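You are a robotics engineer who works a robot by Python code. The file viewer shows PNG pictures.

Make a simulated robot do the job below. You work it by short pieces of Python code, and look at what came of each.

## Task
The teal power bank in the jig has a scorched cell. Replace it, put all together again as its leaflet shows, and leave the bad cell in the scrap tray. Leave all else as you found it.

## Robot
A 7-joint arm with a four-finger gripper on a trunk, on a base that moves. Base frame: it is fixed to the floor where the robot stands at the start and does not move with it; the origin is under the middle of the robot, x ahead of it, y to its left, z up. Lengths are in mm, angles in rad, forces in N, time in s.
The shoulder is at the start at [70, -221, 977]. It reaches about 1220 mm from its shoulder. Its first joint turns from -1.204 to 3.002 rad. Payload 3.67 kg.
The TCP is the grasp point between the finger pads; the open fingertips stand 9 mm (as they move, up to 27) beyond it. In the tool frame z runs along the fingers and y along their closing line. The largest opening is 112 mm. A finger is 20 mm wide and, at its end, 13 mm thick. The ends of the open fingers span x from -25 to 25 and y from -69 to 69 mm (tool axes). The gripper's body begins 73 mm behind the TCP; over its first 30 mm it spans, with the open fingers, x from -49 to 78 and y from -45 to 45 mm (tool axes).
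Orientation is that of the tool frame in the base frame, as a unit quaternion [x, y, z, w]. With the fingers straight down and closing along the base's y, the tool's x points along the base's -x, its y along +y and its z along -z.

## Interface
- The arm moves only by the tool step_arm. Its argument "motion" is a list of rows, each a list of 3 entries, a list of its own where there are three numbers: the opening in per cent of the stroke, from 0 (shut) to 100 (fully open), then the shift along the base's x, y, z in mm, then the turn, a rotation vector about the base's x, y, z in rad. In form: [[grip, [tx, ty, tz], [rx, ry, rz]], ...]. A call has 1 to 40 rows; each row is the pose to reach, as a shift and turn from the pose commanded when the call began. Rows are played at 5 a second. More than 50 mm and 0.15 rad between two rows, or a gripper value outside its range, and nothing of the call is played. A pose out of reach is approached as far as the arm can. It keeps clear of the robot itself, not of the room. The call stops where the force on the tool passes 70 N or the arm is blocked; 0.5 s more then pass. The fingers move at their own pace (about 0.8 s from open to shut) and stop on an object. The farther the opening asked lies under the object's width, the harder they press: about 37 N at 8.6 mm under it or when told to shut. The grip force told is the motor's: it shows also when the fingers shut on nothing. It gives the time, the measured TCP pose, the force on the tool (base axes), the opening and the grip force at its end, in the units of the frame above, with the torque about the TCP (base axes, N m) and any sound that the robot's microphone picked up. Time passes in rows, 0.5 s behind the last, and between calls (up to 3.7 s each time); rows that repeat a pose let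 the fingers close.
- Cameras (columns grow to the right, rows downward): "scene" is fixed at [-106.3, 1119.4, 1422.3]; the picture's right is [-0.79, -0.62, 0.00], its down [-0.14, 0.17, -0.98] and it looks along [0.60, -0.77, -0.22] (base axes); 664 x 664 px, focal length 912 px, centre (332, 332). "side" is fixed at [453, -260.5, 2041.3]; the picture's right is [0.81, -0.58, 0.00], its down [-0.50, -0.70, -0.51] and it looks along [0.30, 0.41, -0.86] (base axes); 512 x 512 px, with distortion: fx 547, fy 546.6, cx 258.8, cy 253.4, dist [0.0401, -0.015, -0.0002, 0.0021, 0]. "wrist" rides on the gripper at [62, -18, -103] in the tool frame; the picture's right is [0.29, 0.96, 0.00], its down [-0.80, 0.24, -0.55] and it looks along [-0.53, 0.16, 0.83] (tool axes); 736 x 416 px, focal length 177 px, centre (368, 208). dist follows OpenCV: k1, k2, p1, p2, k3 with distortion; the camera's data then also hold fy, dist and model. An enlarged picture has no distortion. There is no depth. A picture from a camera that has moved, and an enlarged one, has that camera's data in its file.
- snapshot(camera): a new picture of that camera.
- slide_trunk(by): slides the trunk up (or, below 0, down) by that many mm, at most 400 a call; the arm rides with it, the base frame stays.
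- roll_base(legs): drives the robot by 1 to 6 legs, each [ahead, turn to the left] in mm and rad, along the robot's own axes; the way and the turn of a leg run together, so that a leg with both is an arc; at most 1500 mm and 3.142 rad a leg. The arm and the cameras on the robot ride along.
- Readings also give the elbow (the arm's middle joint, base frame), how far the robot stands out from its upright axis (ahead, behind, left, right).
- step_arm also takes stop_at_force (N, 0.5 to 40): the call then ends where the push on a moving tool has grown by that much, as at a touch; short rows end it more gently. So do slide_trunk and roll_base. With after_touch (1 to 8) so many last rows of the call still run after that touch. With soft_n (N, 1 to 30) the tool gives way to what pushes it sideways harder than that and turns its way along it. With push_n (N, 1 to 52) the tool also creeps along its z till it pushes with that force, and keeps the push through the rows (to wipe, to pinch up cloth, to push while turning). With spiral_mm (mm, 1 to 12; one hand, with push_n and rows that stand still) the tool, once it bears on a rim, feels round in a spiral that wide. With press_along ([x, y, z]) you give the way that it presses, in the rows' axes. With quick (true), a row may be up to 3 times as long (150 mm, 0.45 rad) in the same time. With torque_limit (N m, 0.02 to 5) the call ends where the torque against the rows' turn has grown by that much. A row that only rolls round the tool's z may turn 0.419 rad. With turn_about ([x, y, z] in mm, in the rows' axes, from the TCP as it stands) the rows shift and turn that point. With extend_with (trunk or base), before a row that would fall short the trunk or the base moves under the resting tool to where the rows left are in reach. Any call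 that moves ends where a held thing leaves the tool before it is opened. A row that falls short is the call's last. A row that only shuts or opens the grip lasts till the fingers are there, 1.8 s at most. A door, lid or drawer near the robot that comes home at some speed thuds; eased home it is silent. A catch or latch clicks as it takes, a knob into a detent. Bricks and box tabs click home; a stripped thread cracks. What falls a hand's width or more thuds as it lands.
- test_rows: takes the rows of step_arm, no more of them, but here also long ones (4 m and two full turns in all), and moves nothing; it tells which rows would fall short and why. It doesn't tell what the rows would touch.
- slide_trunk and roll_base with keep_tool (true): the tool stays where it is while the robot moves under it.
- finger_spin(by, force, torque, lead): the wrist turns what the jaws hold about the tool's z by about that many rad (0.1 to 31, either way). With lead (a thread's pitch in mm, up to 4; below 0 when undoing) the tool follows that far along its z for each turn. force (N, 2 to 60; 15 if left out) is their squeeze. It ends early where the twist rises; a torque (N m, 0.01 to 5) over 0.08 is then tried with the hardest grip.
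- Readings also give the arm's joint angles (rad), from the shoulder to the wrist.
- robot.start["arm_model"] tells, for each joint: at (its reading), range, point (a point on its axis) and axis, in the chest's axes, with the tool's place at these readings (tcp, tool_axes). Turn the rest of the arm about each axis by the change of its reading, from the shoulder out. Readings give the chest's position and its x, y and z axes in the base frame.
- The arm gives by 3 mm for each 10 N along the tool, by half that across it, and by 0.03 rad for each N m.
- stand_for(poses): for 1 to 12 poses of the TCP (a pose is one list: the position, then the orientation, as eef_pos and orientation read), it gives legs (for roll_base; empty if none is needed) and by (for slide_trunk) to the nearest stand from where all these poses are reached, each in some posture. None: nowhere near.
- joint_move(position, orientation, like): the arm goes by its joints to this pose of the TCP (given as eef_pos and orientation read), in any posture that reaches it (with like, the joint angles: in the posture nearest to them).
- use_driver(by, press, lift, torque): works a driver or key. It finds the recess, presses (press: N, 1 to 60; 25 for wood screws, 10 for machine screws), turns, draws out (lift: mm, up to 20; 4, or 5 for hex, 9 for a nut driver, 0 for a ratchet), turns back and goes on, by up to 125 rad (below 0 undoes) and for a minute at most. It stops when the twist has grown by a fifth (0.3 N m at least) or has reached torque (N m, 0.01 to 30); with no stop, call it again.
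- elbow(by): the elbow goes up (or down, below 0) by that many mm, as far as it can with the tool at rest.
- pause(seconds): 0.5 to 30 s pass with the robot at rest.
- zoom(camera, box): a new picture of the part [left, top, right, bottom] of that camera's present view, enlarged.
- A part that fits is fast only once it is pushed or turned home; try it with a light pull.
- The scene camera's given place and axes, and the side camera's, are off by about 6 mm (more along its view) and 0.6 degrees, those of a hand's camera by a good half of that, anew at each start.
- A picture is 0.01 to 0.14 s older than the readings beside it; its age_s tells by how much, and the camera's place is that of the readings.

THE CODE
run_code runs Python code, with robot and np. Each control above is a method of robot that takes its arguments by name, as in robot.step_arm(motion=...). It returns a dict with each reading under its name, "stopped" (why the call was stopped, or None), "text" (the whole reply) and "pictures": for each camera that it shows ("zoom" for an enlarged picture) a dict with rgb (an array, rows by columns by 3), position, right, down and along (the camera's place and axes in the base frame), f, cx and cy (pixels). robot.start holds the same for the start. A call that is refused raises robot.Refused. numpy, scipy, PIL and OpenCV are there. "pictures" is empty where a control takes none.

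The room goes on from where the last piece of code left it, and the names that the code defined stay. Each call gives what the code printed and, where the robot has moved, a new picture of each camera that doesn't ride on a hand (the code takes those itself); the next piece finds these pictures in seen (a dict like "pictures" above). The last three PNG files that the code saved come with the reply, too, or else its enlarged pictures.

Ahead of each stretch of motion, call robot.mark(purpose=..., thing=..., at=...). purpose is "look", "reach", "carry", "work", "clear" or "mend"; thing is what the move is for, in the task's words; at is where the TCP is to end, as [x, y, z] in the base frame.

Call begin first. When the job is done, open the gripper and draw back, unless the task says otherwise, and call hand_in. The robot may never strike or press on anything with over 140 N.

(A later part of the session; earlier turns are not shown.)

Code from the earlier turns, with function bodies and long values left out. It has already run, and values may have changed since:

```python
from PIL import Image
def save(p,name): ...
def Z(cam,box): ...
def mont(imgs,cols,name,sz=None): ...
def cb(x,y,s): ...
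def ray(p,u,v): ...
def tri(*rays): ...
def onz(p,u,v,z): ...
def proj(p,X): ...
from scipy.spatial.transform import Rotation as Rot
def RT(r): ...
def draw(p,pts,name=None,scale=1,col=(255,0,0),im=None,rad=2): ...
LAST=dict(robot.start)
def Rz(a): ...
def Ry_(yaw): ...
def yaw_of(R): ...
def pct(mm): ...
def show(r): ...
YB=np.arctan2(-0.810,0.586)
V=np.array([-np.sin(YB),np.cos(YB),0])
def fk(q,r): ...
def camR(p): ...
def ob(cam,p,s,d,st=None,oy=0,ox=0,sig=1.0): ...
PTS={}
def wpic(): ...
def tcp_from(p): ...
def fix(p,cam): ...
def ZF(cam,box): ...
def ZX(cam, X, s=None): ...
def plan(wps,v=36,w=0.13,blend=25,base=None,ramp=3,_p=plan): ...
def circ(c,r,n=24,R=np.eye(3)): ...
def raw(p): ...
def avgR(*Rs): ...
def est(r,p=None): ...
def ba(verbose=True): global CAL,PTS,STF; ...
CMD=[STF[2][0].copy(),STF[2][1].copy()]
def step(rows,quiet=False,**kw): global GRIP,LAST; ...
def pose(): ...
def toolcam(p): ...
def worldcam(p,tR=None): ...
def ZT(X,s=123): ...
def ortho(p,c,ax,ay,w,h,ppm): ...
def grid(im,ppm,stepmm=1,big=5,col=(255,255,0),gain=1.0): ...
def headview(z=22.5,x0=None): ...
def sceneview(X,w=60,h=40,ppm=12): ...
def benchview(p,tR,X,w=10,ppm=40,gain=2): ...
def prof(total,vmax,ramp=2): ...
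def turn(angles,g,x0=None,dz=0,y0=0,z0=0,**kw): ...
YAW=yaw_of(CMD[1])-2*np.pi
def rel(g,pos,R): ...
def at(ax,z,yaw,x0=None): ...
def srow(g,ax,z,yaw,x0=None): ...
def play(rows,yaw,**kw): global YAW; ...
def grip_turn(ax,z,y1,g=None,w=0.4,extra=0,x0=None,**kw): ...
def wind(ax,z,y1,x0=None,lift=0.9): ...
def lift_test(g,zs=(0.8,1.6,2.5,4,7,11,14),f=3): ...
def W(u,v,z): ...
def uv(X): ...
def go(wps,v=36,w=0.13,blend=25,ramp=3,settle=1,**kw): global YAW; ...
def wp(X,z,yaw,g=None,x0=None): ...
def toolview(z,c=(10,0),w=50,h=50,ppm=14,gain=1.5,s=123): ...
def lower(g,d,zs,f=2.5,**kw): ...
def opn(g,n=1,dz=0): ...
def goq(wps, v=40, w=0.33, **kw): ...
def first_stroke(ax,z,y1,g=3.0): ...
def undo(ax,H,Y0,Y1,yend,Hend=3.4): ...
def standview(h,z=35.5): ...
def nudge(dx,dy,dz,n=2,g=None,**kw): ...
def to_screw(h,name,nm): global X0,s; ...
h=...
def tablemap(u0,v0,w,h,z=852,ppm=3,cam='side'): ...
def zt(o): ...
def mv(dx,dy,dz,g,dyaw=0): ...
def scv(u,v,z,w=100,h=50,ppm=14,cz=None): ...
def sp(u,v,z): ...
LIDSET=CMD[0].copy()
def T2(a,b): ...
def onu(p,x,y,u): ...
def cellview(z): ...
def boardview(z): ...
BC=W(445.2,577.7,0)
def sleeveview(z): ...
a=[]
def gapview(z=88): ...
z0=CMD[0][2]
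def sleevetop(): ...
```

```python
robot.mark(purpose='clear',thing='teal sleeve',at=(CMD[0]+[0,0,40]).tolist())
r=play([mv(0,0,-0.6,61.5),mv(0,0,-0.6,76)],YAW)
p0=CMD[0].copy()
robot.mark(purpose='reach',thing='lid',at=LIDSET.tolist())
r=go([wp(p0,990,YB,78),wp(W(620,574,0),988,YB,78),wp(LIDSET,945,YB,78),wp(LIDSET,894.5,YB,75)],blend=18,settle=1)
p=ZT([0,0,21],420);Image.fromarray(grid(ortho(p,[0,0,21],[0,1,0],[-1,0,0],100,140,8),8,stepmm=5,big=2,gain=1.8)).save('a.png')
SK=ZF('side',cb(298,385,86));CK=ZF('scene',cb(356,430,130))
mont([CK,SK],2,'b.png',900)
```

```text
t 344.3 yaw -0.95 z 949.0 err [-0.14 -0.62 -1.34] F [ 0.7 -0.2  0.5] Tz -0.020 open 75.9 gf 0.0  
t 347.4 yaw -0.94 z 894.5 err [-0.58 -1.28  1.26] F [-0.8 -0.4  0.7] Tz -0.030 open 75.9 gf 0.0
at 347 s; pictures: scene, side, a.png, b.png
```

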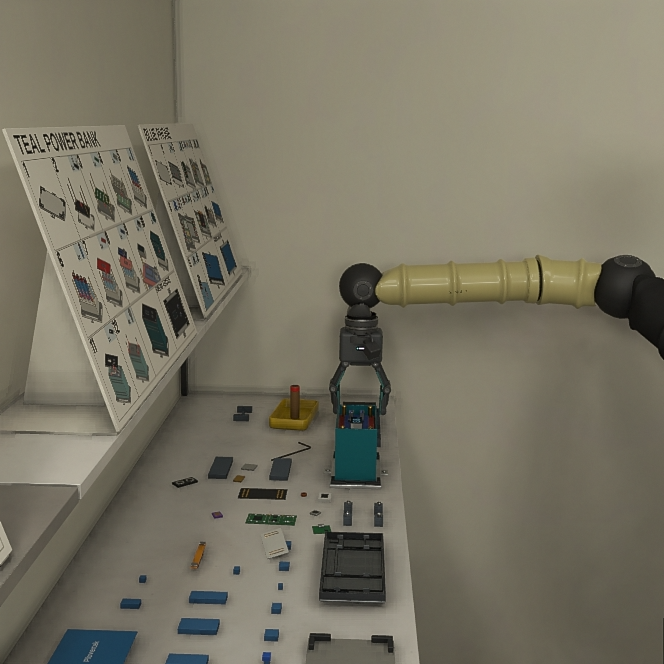

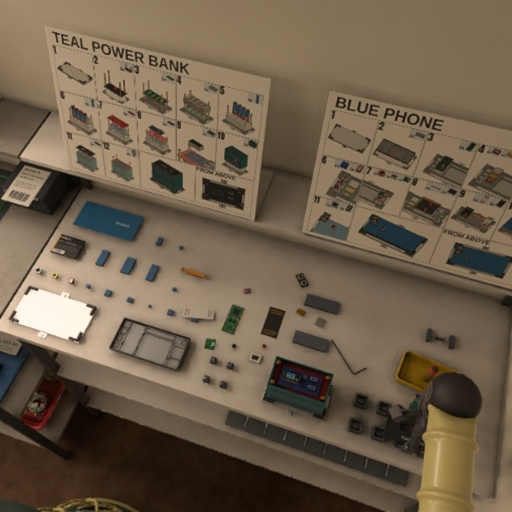

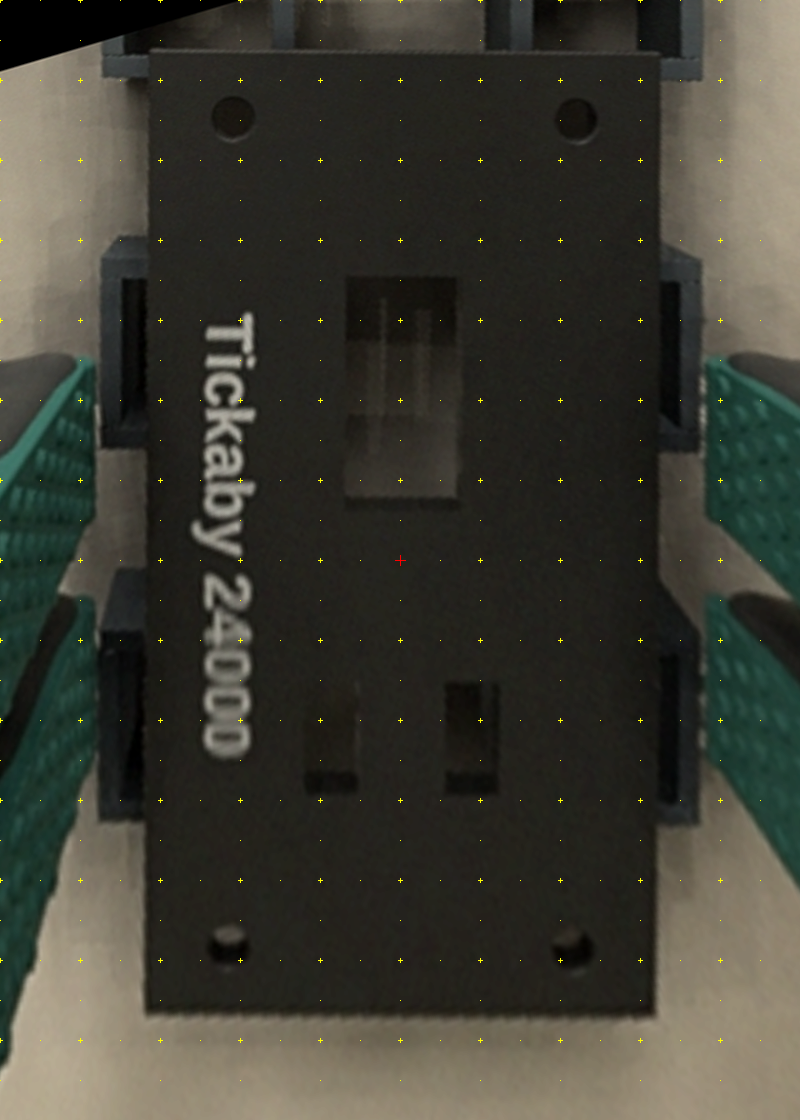

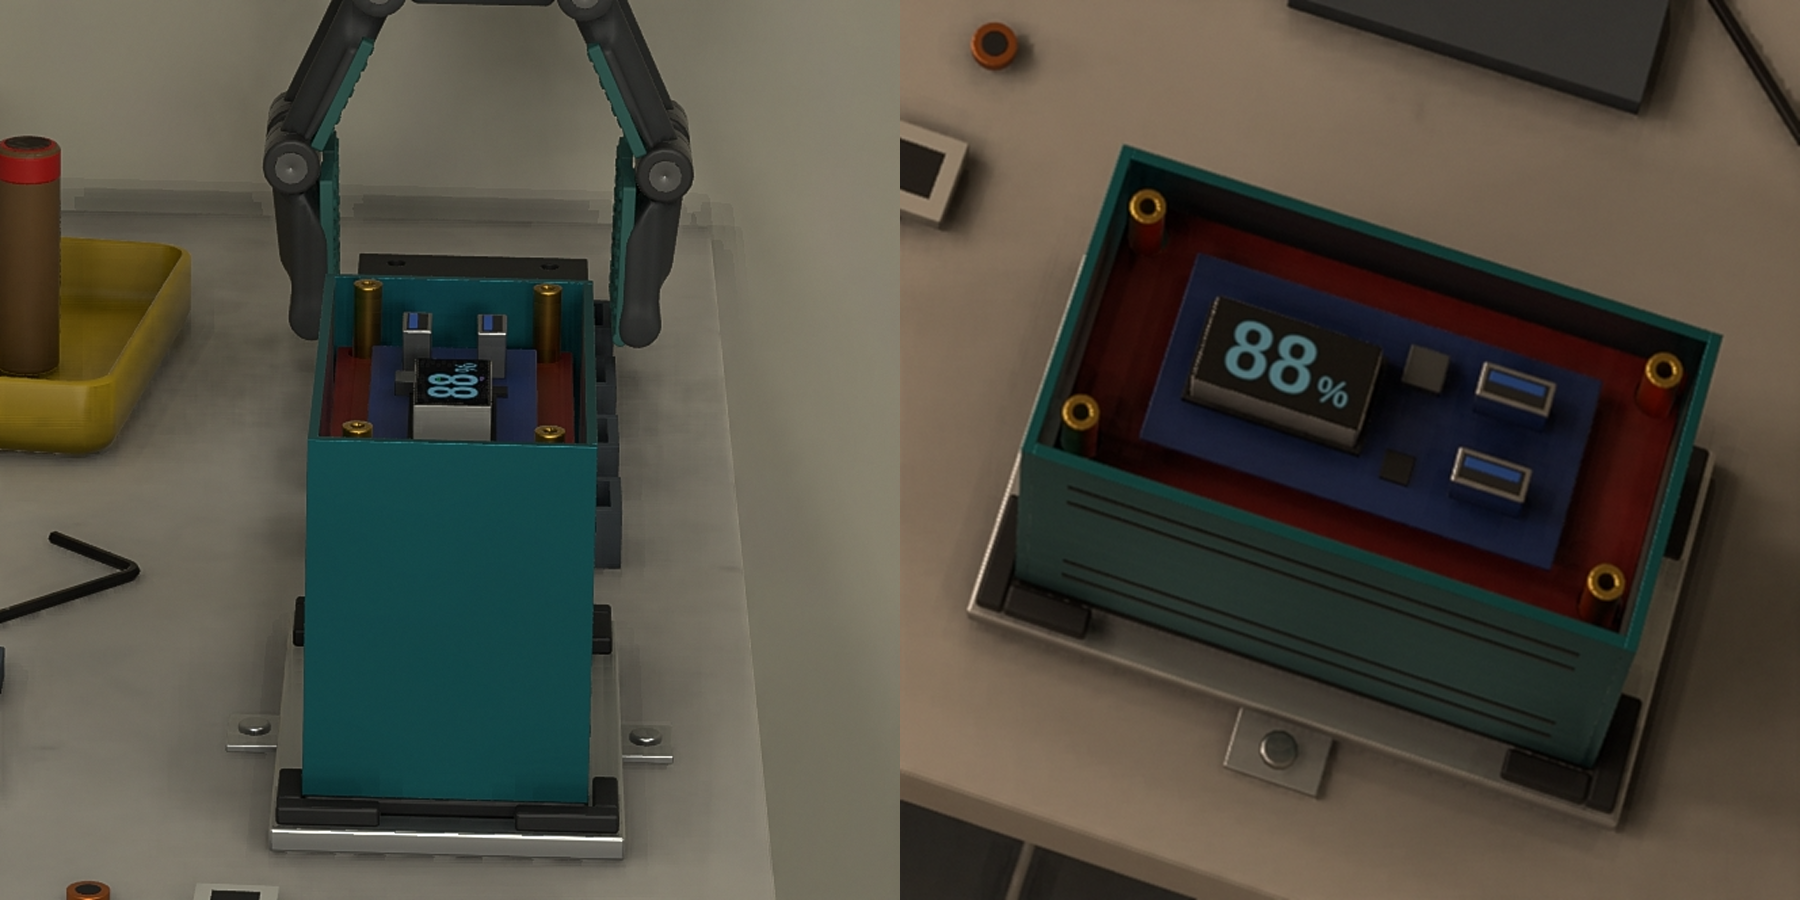

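```python
r=play([mv(2,0.4,-2.2,72,-0.004),mv(2,0.4,-2.9,62,-0.004),mv(2,0.4,-2.9,62,-0.004)],YAW-0.004)
print(est(r)[0])
k=512/900
PO={n:onz(SK,(a-900)*k,b*k,948.5) for n,(a,b) in dict(FL=(1147,206),FR=(1663,370),NR=(1605,581),NL=(1080,412)).items()}
print({n:uv(x) for n,x in PO.items()})
BC=np.mean(list(PO.values()),0)
robot.mark(purpose='carry',thing='lid',at=[BC[0],BC[1],972.5])
p0=CMD[0].copy()
r=play([mv(0,0,z,62) for z in(2,7,16)],YAW)
if r['opening']>64:
    r=go([wp(p0,945,YAW),wp(W(640,575,0),992,YB),wp(BC,994,YB),wp(BC,978,YB)],blend=16,settle=1)
def lidview(z=20.4):
    a=[]
    for x in(52.8,-52.8):
        p=ZT([x,0,z],200 if x>0 else 123);a.append(grid(ortho(p,[x,0,z],[0,1,0],[-1,0,0],72,24,20),20,gain=2.5))
    mont(a,1,'a.png')
    Image.fromarray(scv(392.6,577.7,950,76,30,20)).save('b.png')
lidview()
```

```text
t 348.3 yaw -0.95 z 891.6 err [ 0.62 -1.25  2.5 ] F [ 2.1 -1.   3.7] Tz 0.030 open 66.0 gf 13.7  
[ 877.05 -233.53  894.1 ]
{'FL': array([392.7 , 599.61, 948.5 ]), 'FR': array([498.28, 599.38, 948.5 ]), 'NR': array([498.21, 555.68, 948.5 ]), 'NL': array([392.69, 555.65, 948.5 ])}
t 349.3 yaw -0.95 z 907.6 err [ 0.79 -1.11 -0.83] F [-0.1 -0.1  0.1] Tz 0.020 open 66.0 gf 13.5  
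t 352.2 yaw -0.94 z 978.0 err [-0.69  0.19 -0.75] F [-0.2 -0.8 -0.5] Tz 0.010 open 66.0 gf 14.2
at 352 s; pictures: scene, side, a.png, b.png
```

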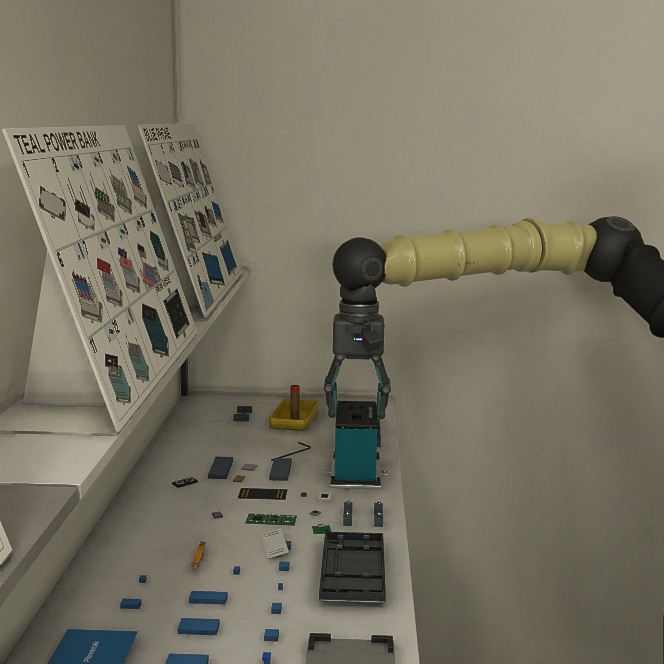

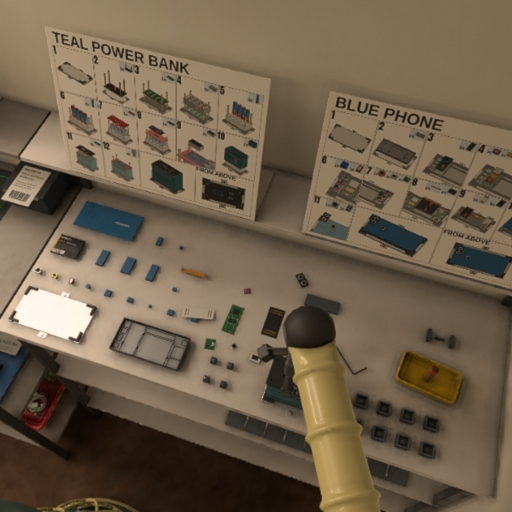

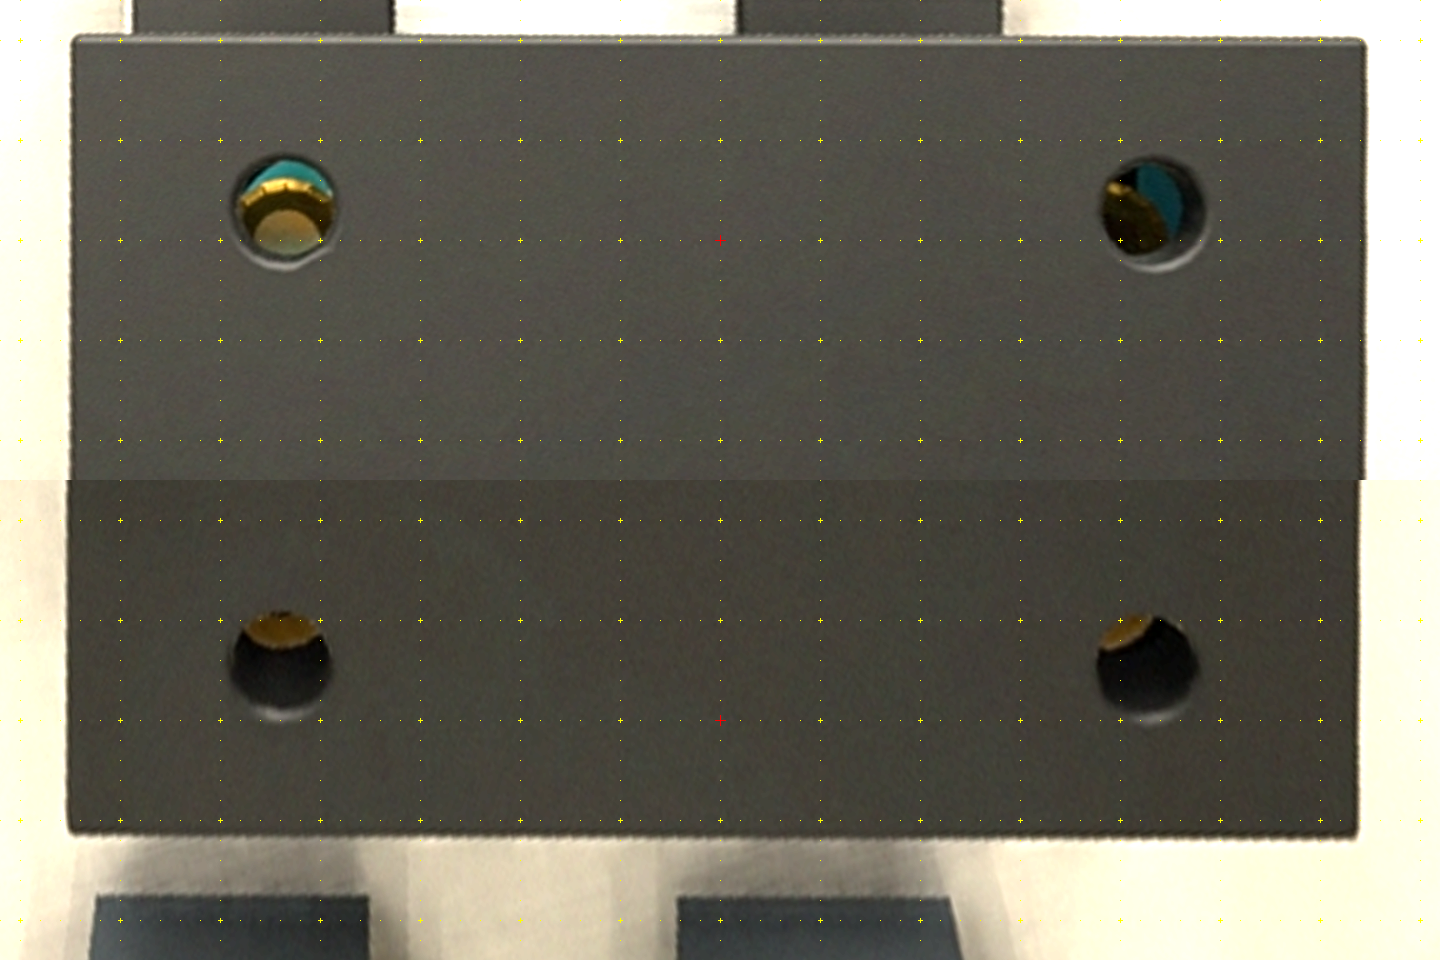

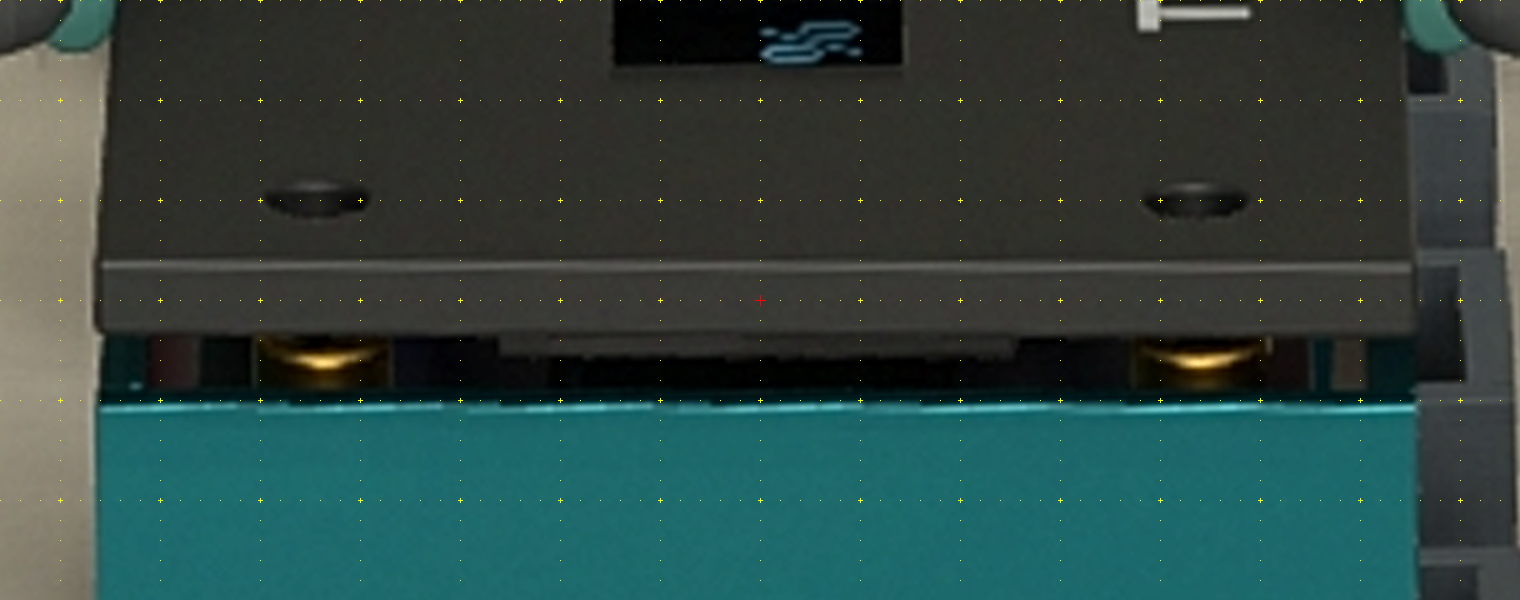

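```python
r=play([mv(-2,-0.25,-1.5,62),mv(-2,-0.25,-2.3,62),mv(-2,-0.25,-2.3,62)],YAW)
lidview(21.8)
```

```text
t 353.1 yaw -0.94 z 975.7 err [0.53 0.53 0.15] F [ 0.1 -0.1  0.3] Tz 0.040 open 66.0 gf 13.8
at 353 s; pictures: scene, side, a.png, b.png
```

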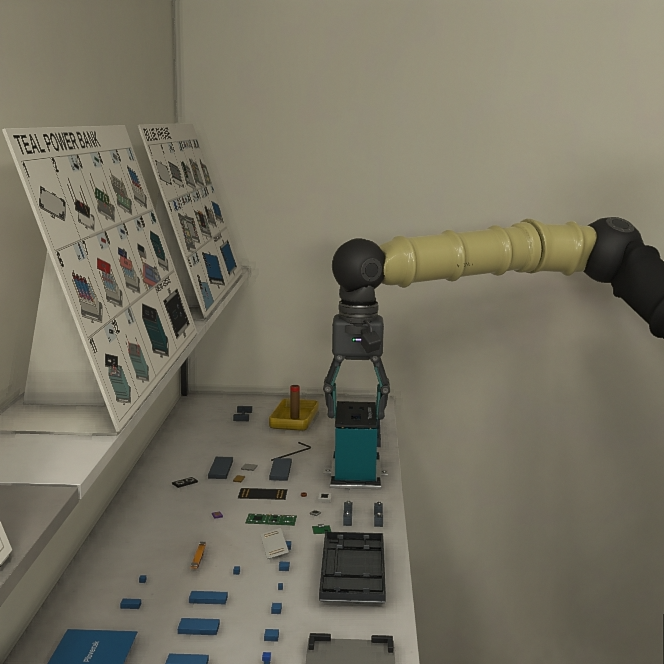

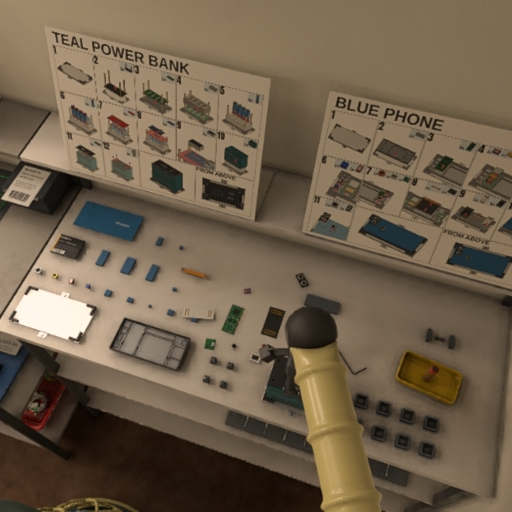

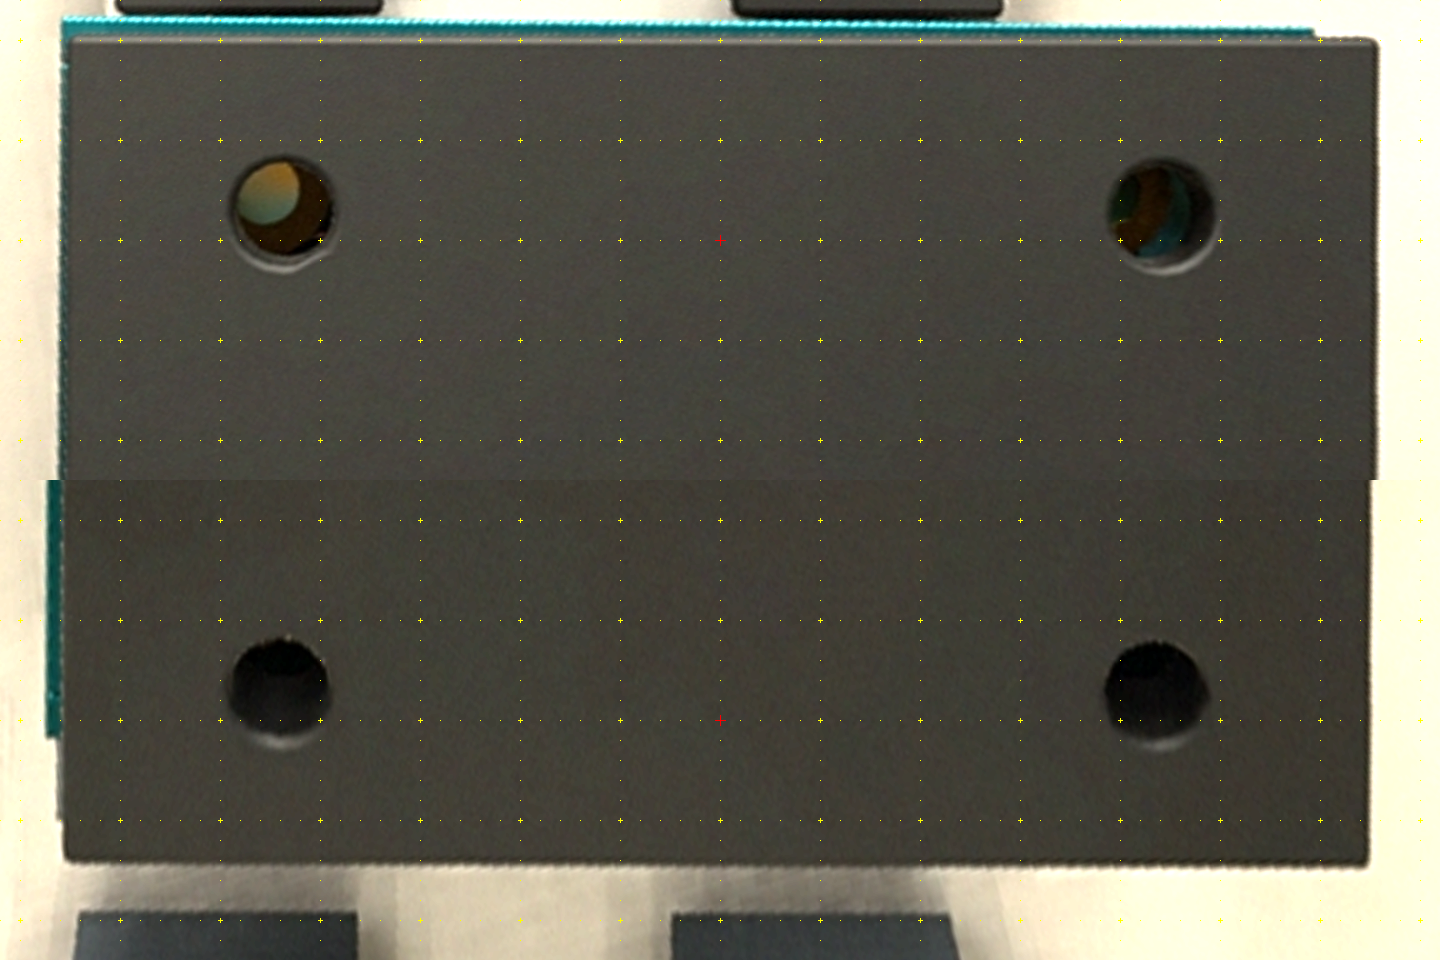

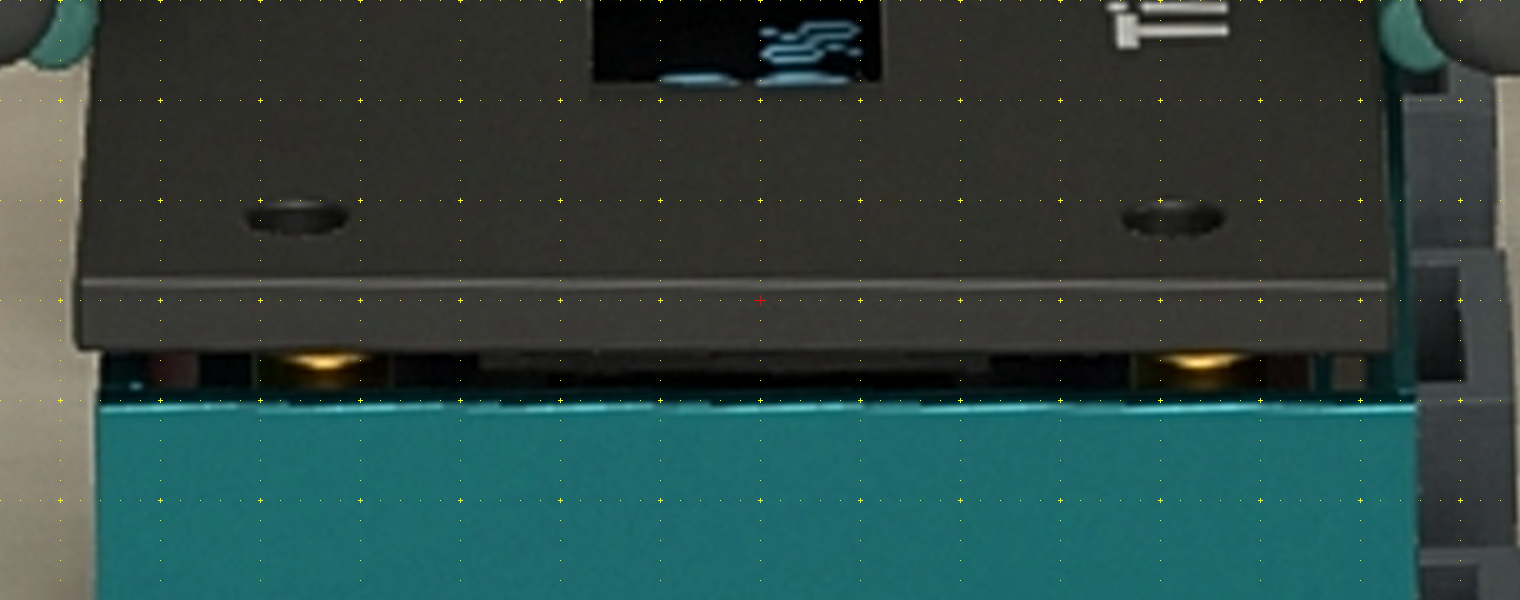

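```python
r=play([mv(0.7,-1.2,-0.5,62),mv(0.7,-1.2,-1.2,62),mv(0.7,-1.2,-1.2,62)],YAW)
lidview(21.8)
```

```text
t 353.8 yaw -0.94 z 974.5 err [0.59 1.04 0.3 ] F [ 0.4  0.  -0.9] Tz -0.020 open 66.0 gf 13.6
at 354 s; pictures: scene, side, a.png, b.png
```

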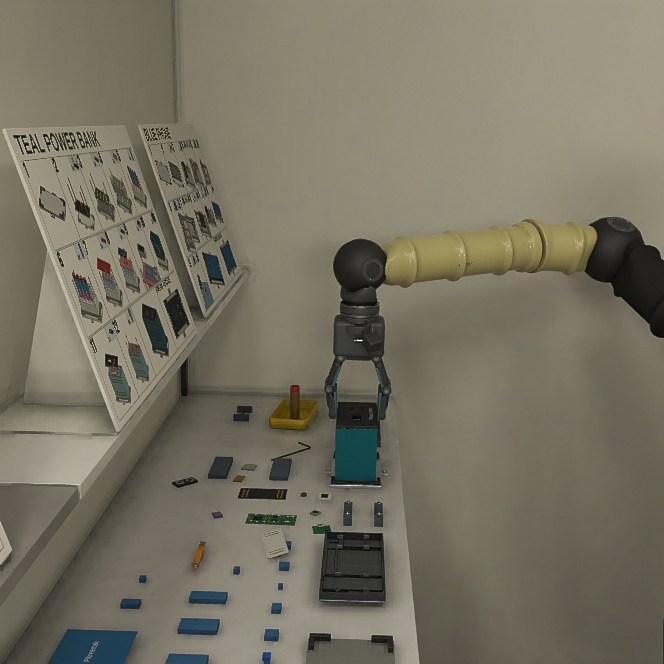

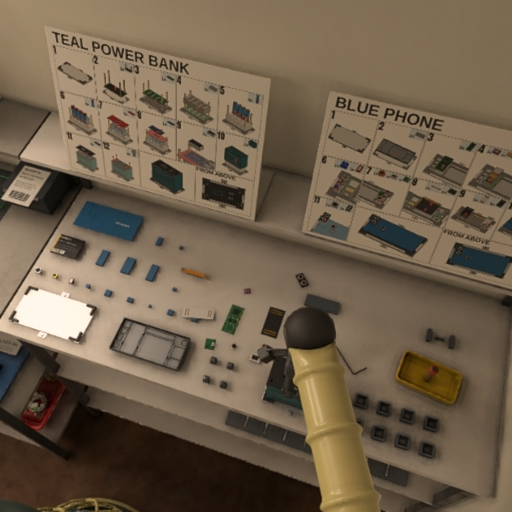

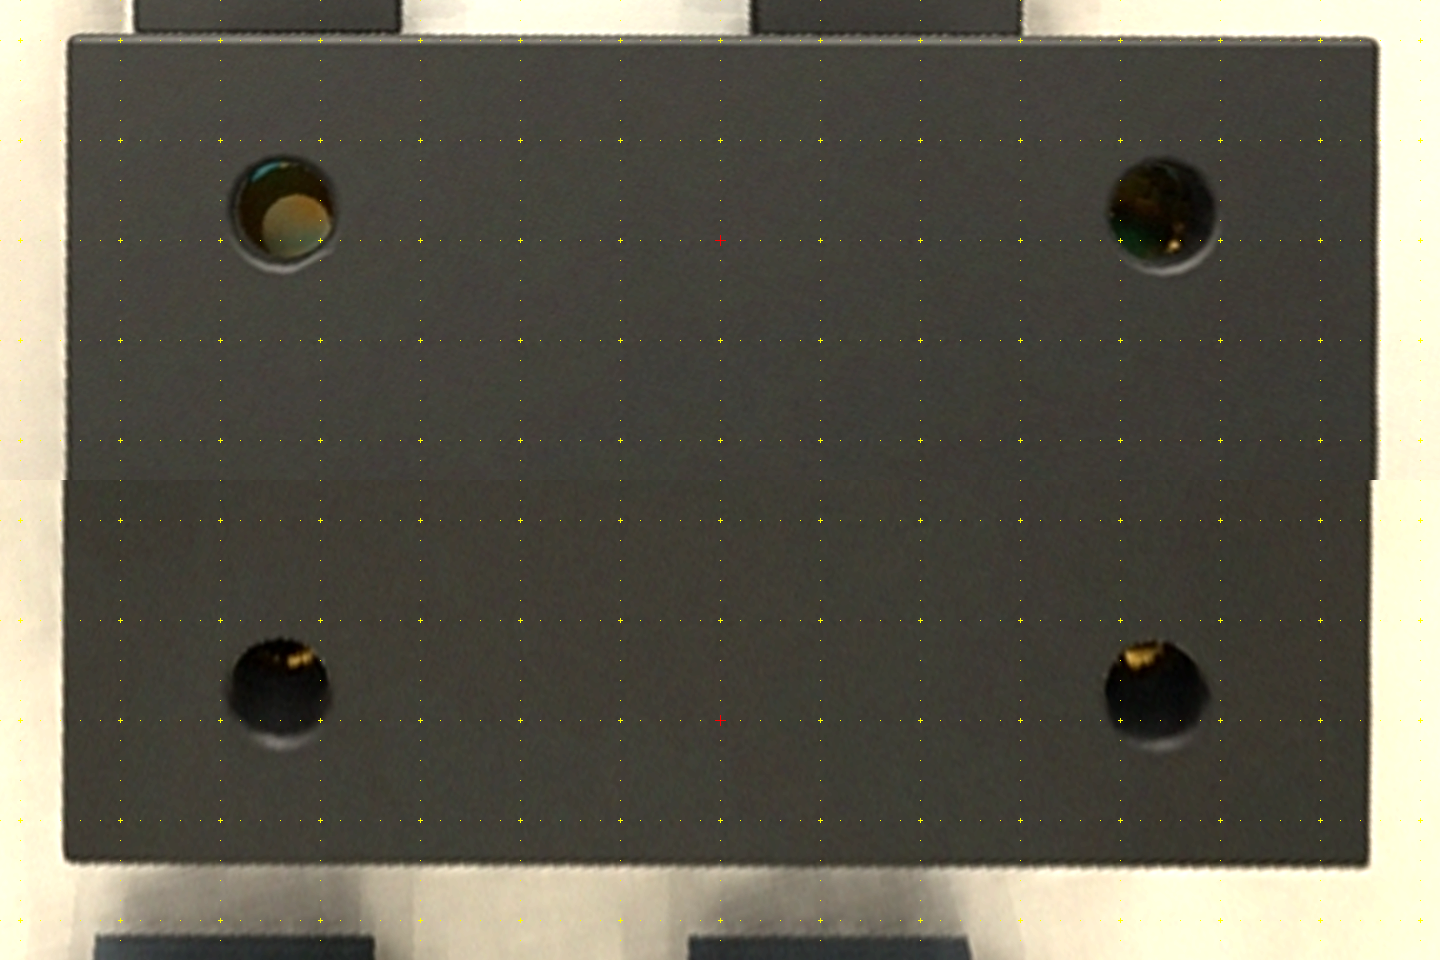

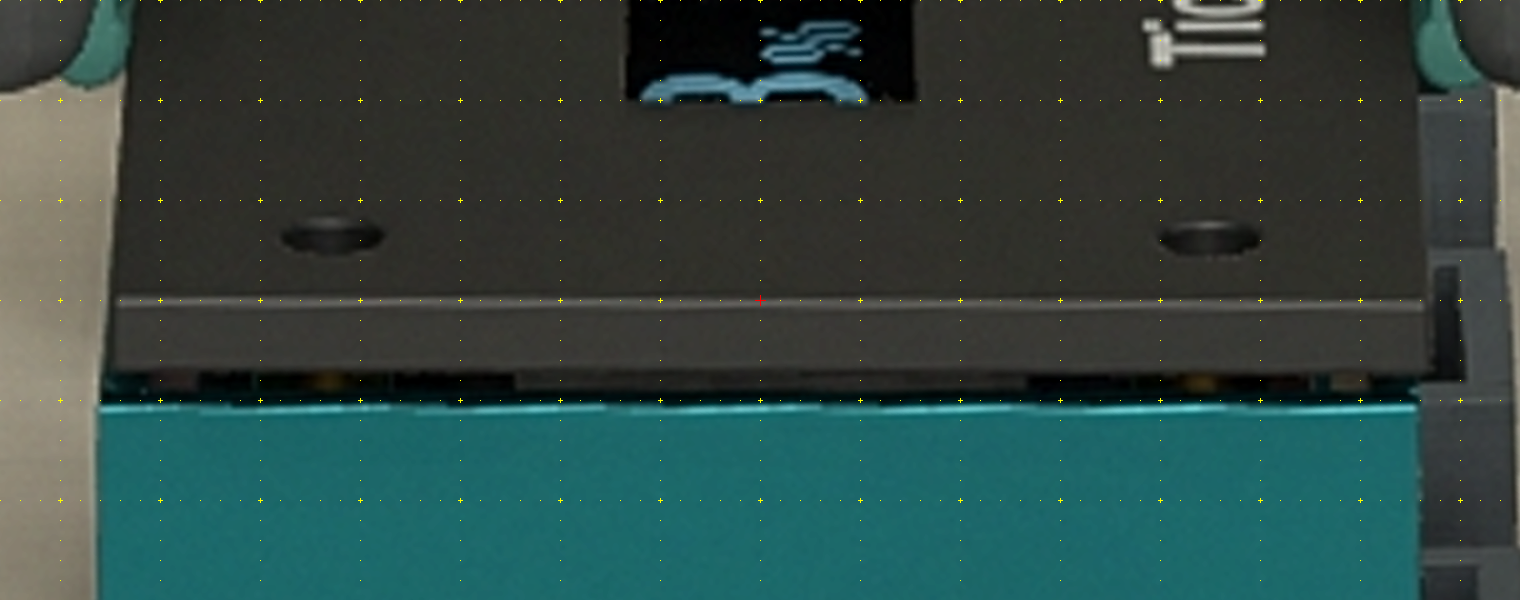

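```python
r=play([mv(-0.85,0.45,-1.4,62)],YAW)
lidview(21.8)
```

```text
t 354.3 yaw -0.94 z 973.1 err [0.72 0.42 1.01] F [ 0.3 -0.4  0.7] Tz -0.050 open 66.0 gf 13.4
at 354 s; pictures: scene, side, a.png, b.png
```

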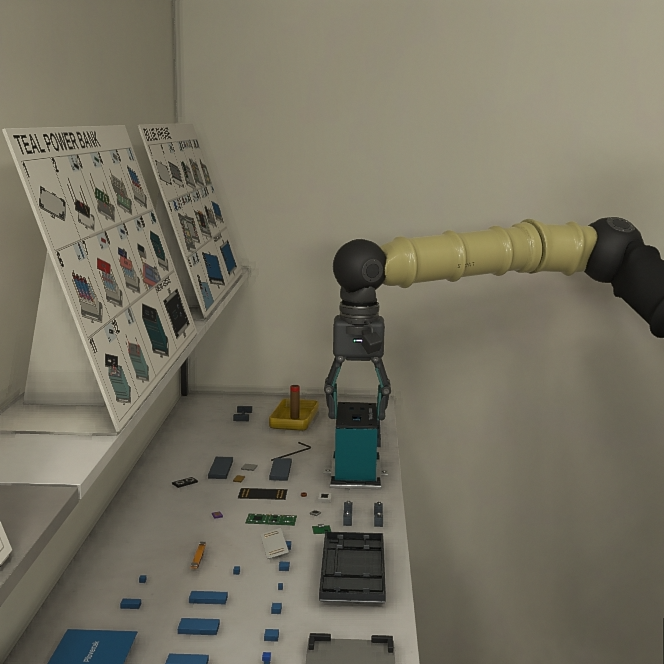

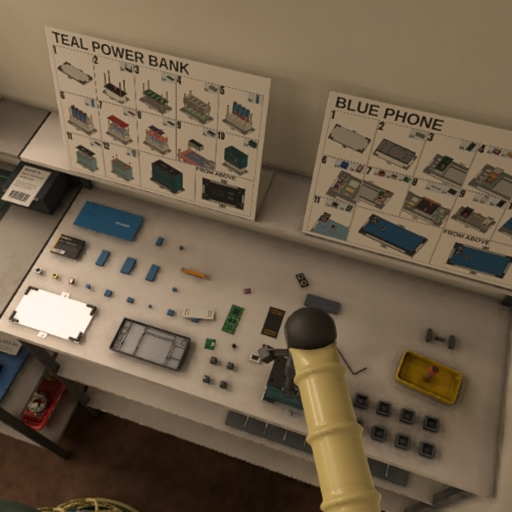

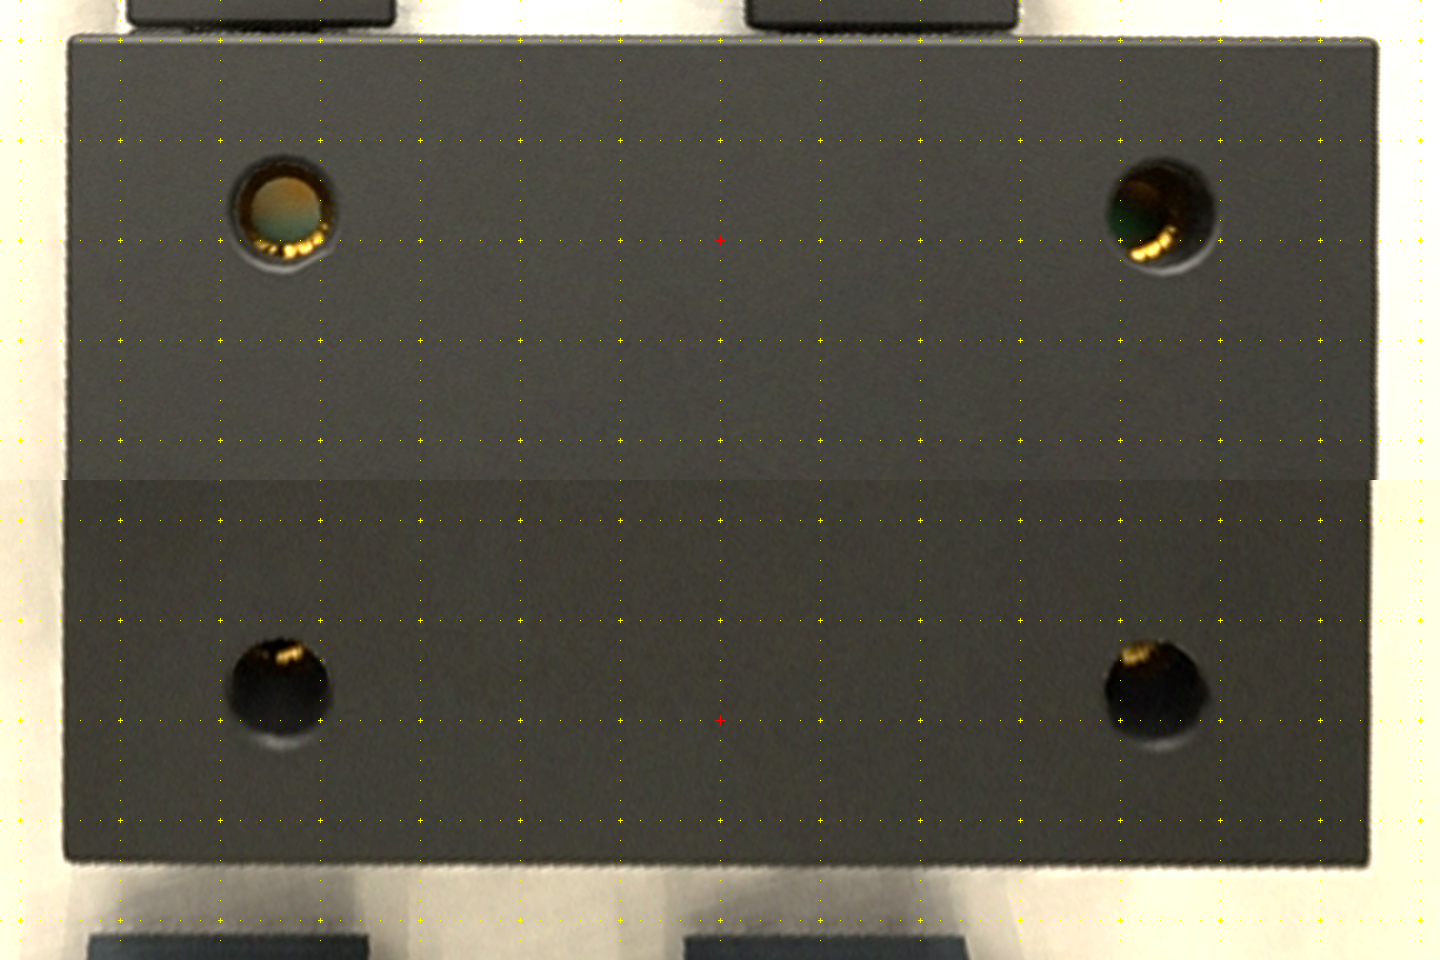

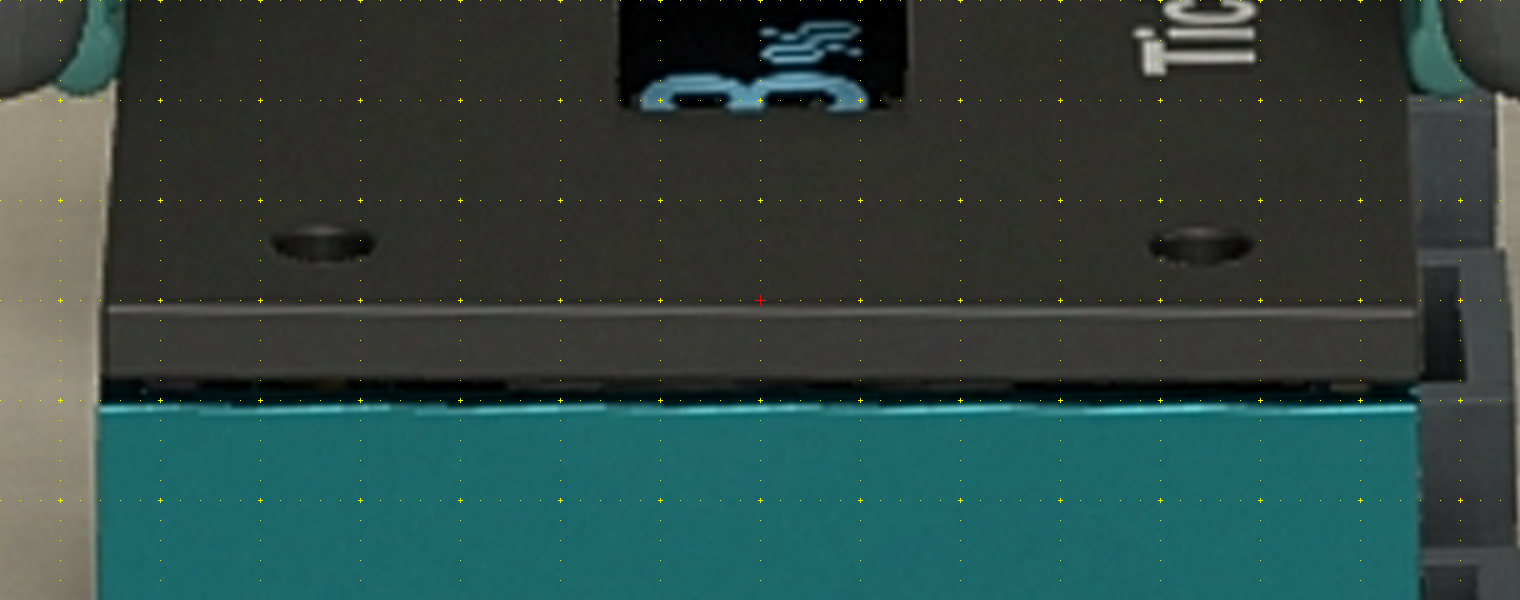

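```python
robot.mark(purpose='clear',thing='lid',at=(CMD[0]+[0,0,25]).tolist())
r=play([mv(0,0,-0.5,75)],YAW)
lidview(21.3)
Image.open('a.png').save('c.png')
X0=10.0
def to_stand(name,nm,g0=76):
    global h
    h=PTS[name]-0.3*V
    robot.mark(purpose='reach',thing=nm,at=at(h,890.6,YB)[0].tolist())
    q0=CMD[0]+CMD[1]@np.array([X0,0,0]);hu=uv(h)
    r=goq([(q0,1000,YAW,g0),(W(325,(uv(q0)[1]+hu[1])/2,0),1003,YB,25),(h,945,YB,14),(h,893.5,YB,14)],blend=16,w=0.3,v=36,settle=1)
    mont([headview(25),sceneview(PTS[name]+[0,0,4],36,30,18)],2,'b.png')
to_stand('hFR','far-right lid screw')
Image.fromarray(tablemap(445,578,140,90,952.1,9)).save('a.png')
```

```text
t 355.1 yaw -0.94 z 972.6 err [0.72 0.44 0.54] F [0.  0.2 0.5] Tz 0.000 open 74.6 gf 0.1  
t 357.7 yaw -0.94 z 893.5 err [ 1.22  0.85 -0.82] F [0.5 0.  1.3] Tz -0.026 open 14.3 gf 0.0
at 358 s; pictures: scene, side, c.png, b.png, a.png
```

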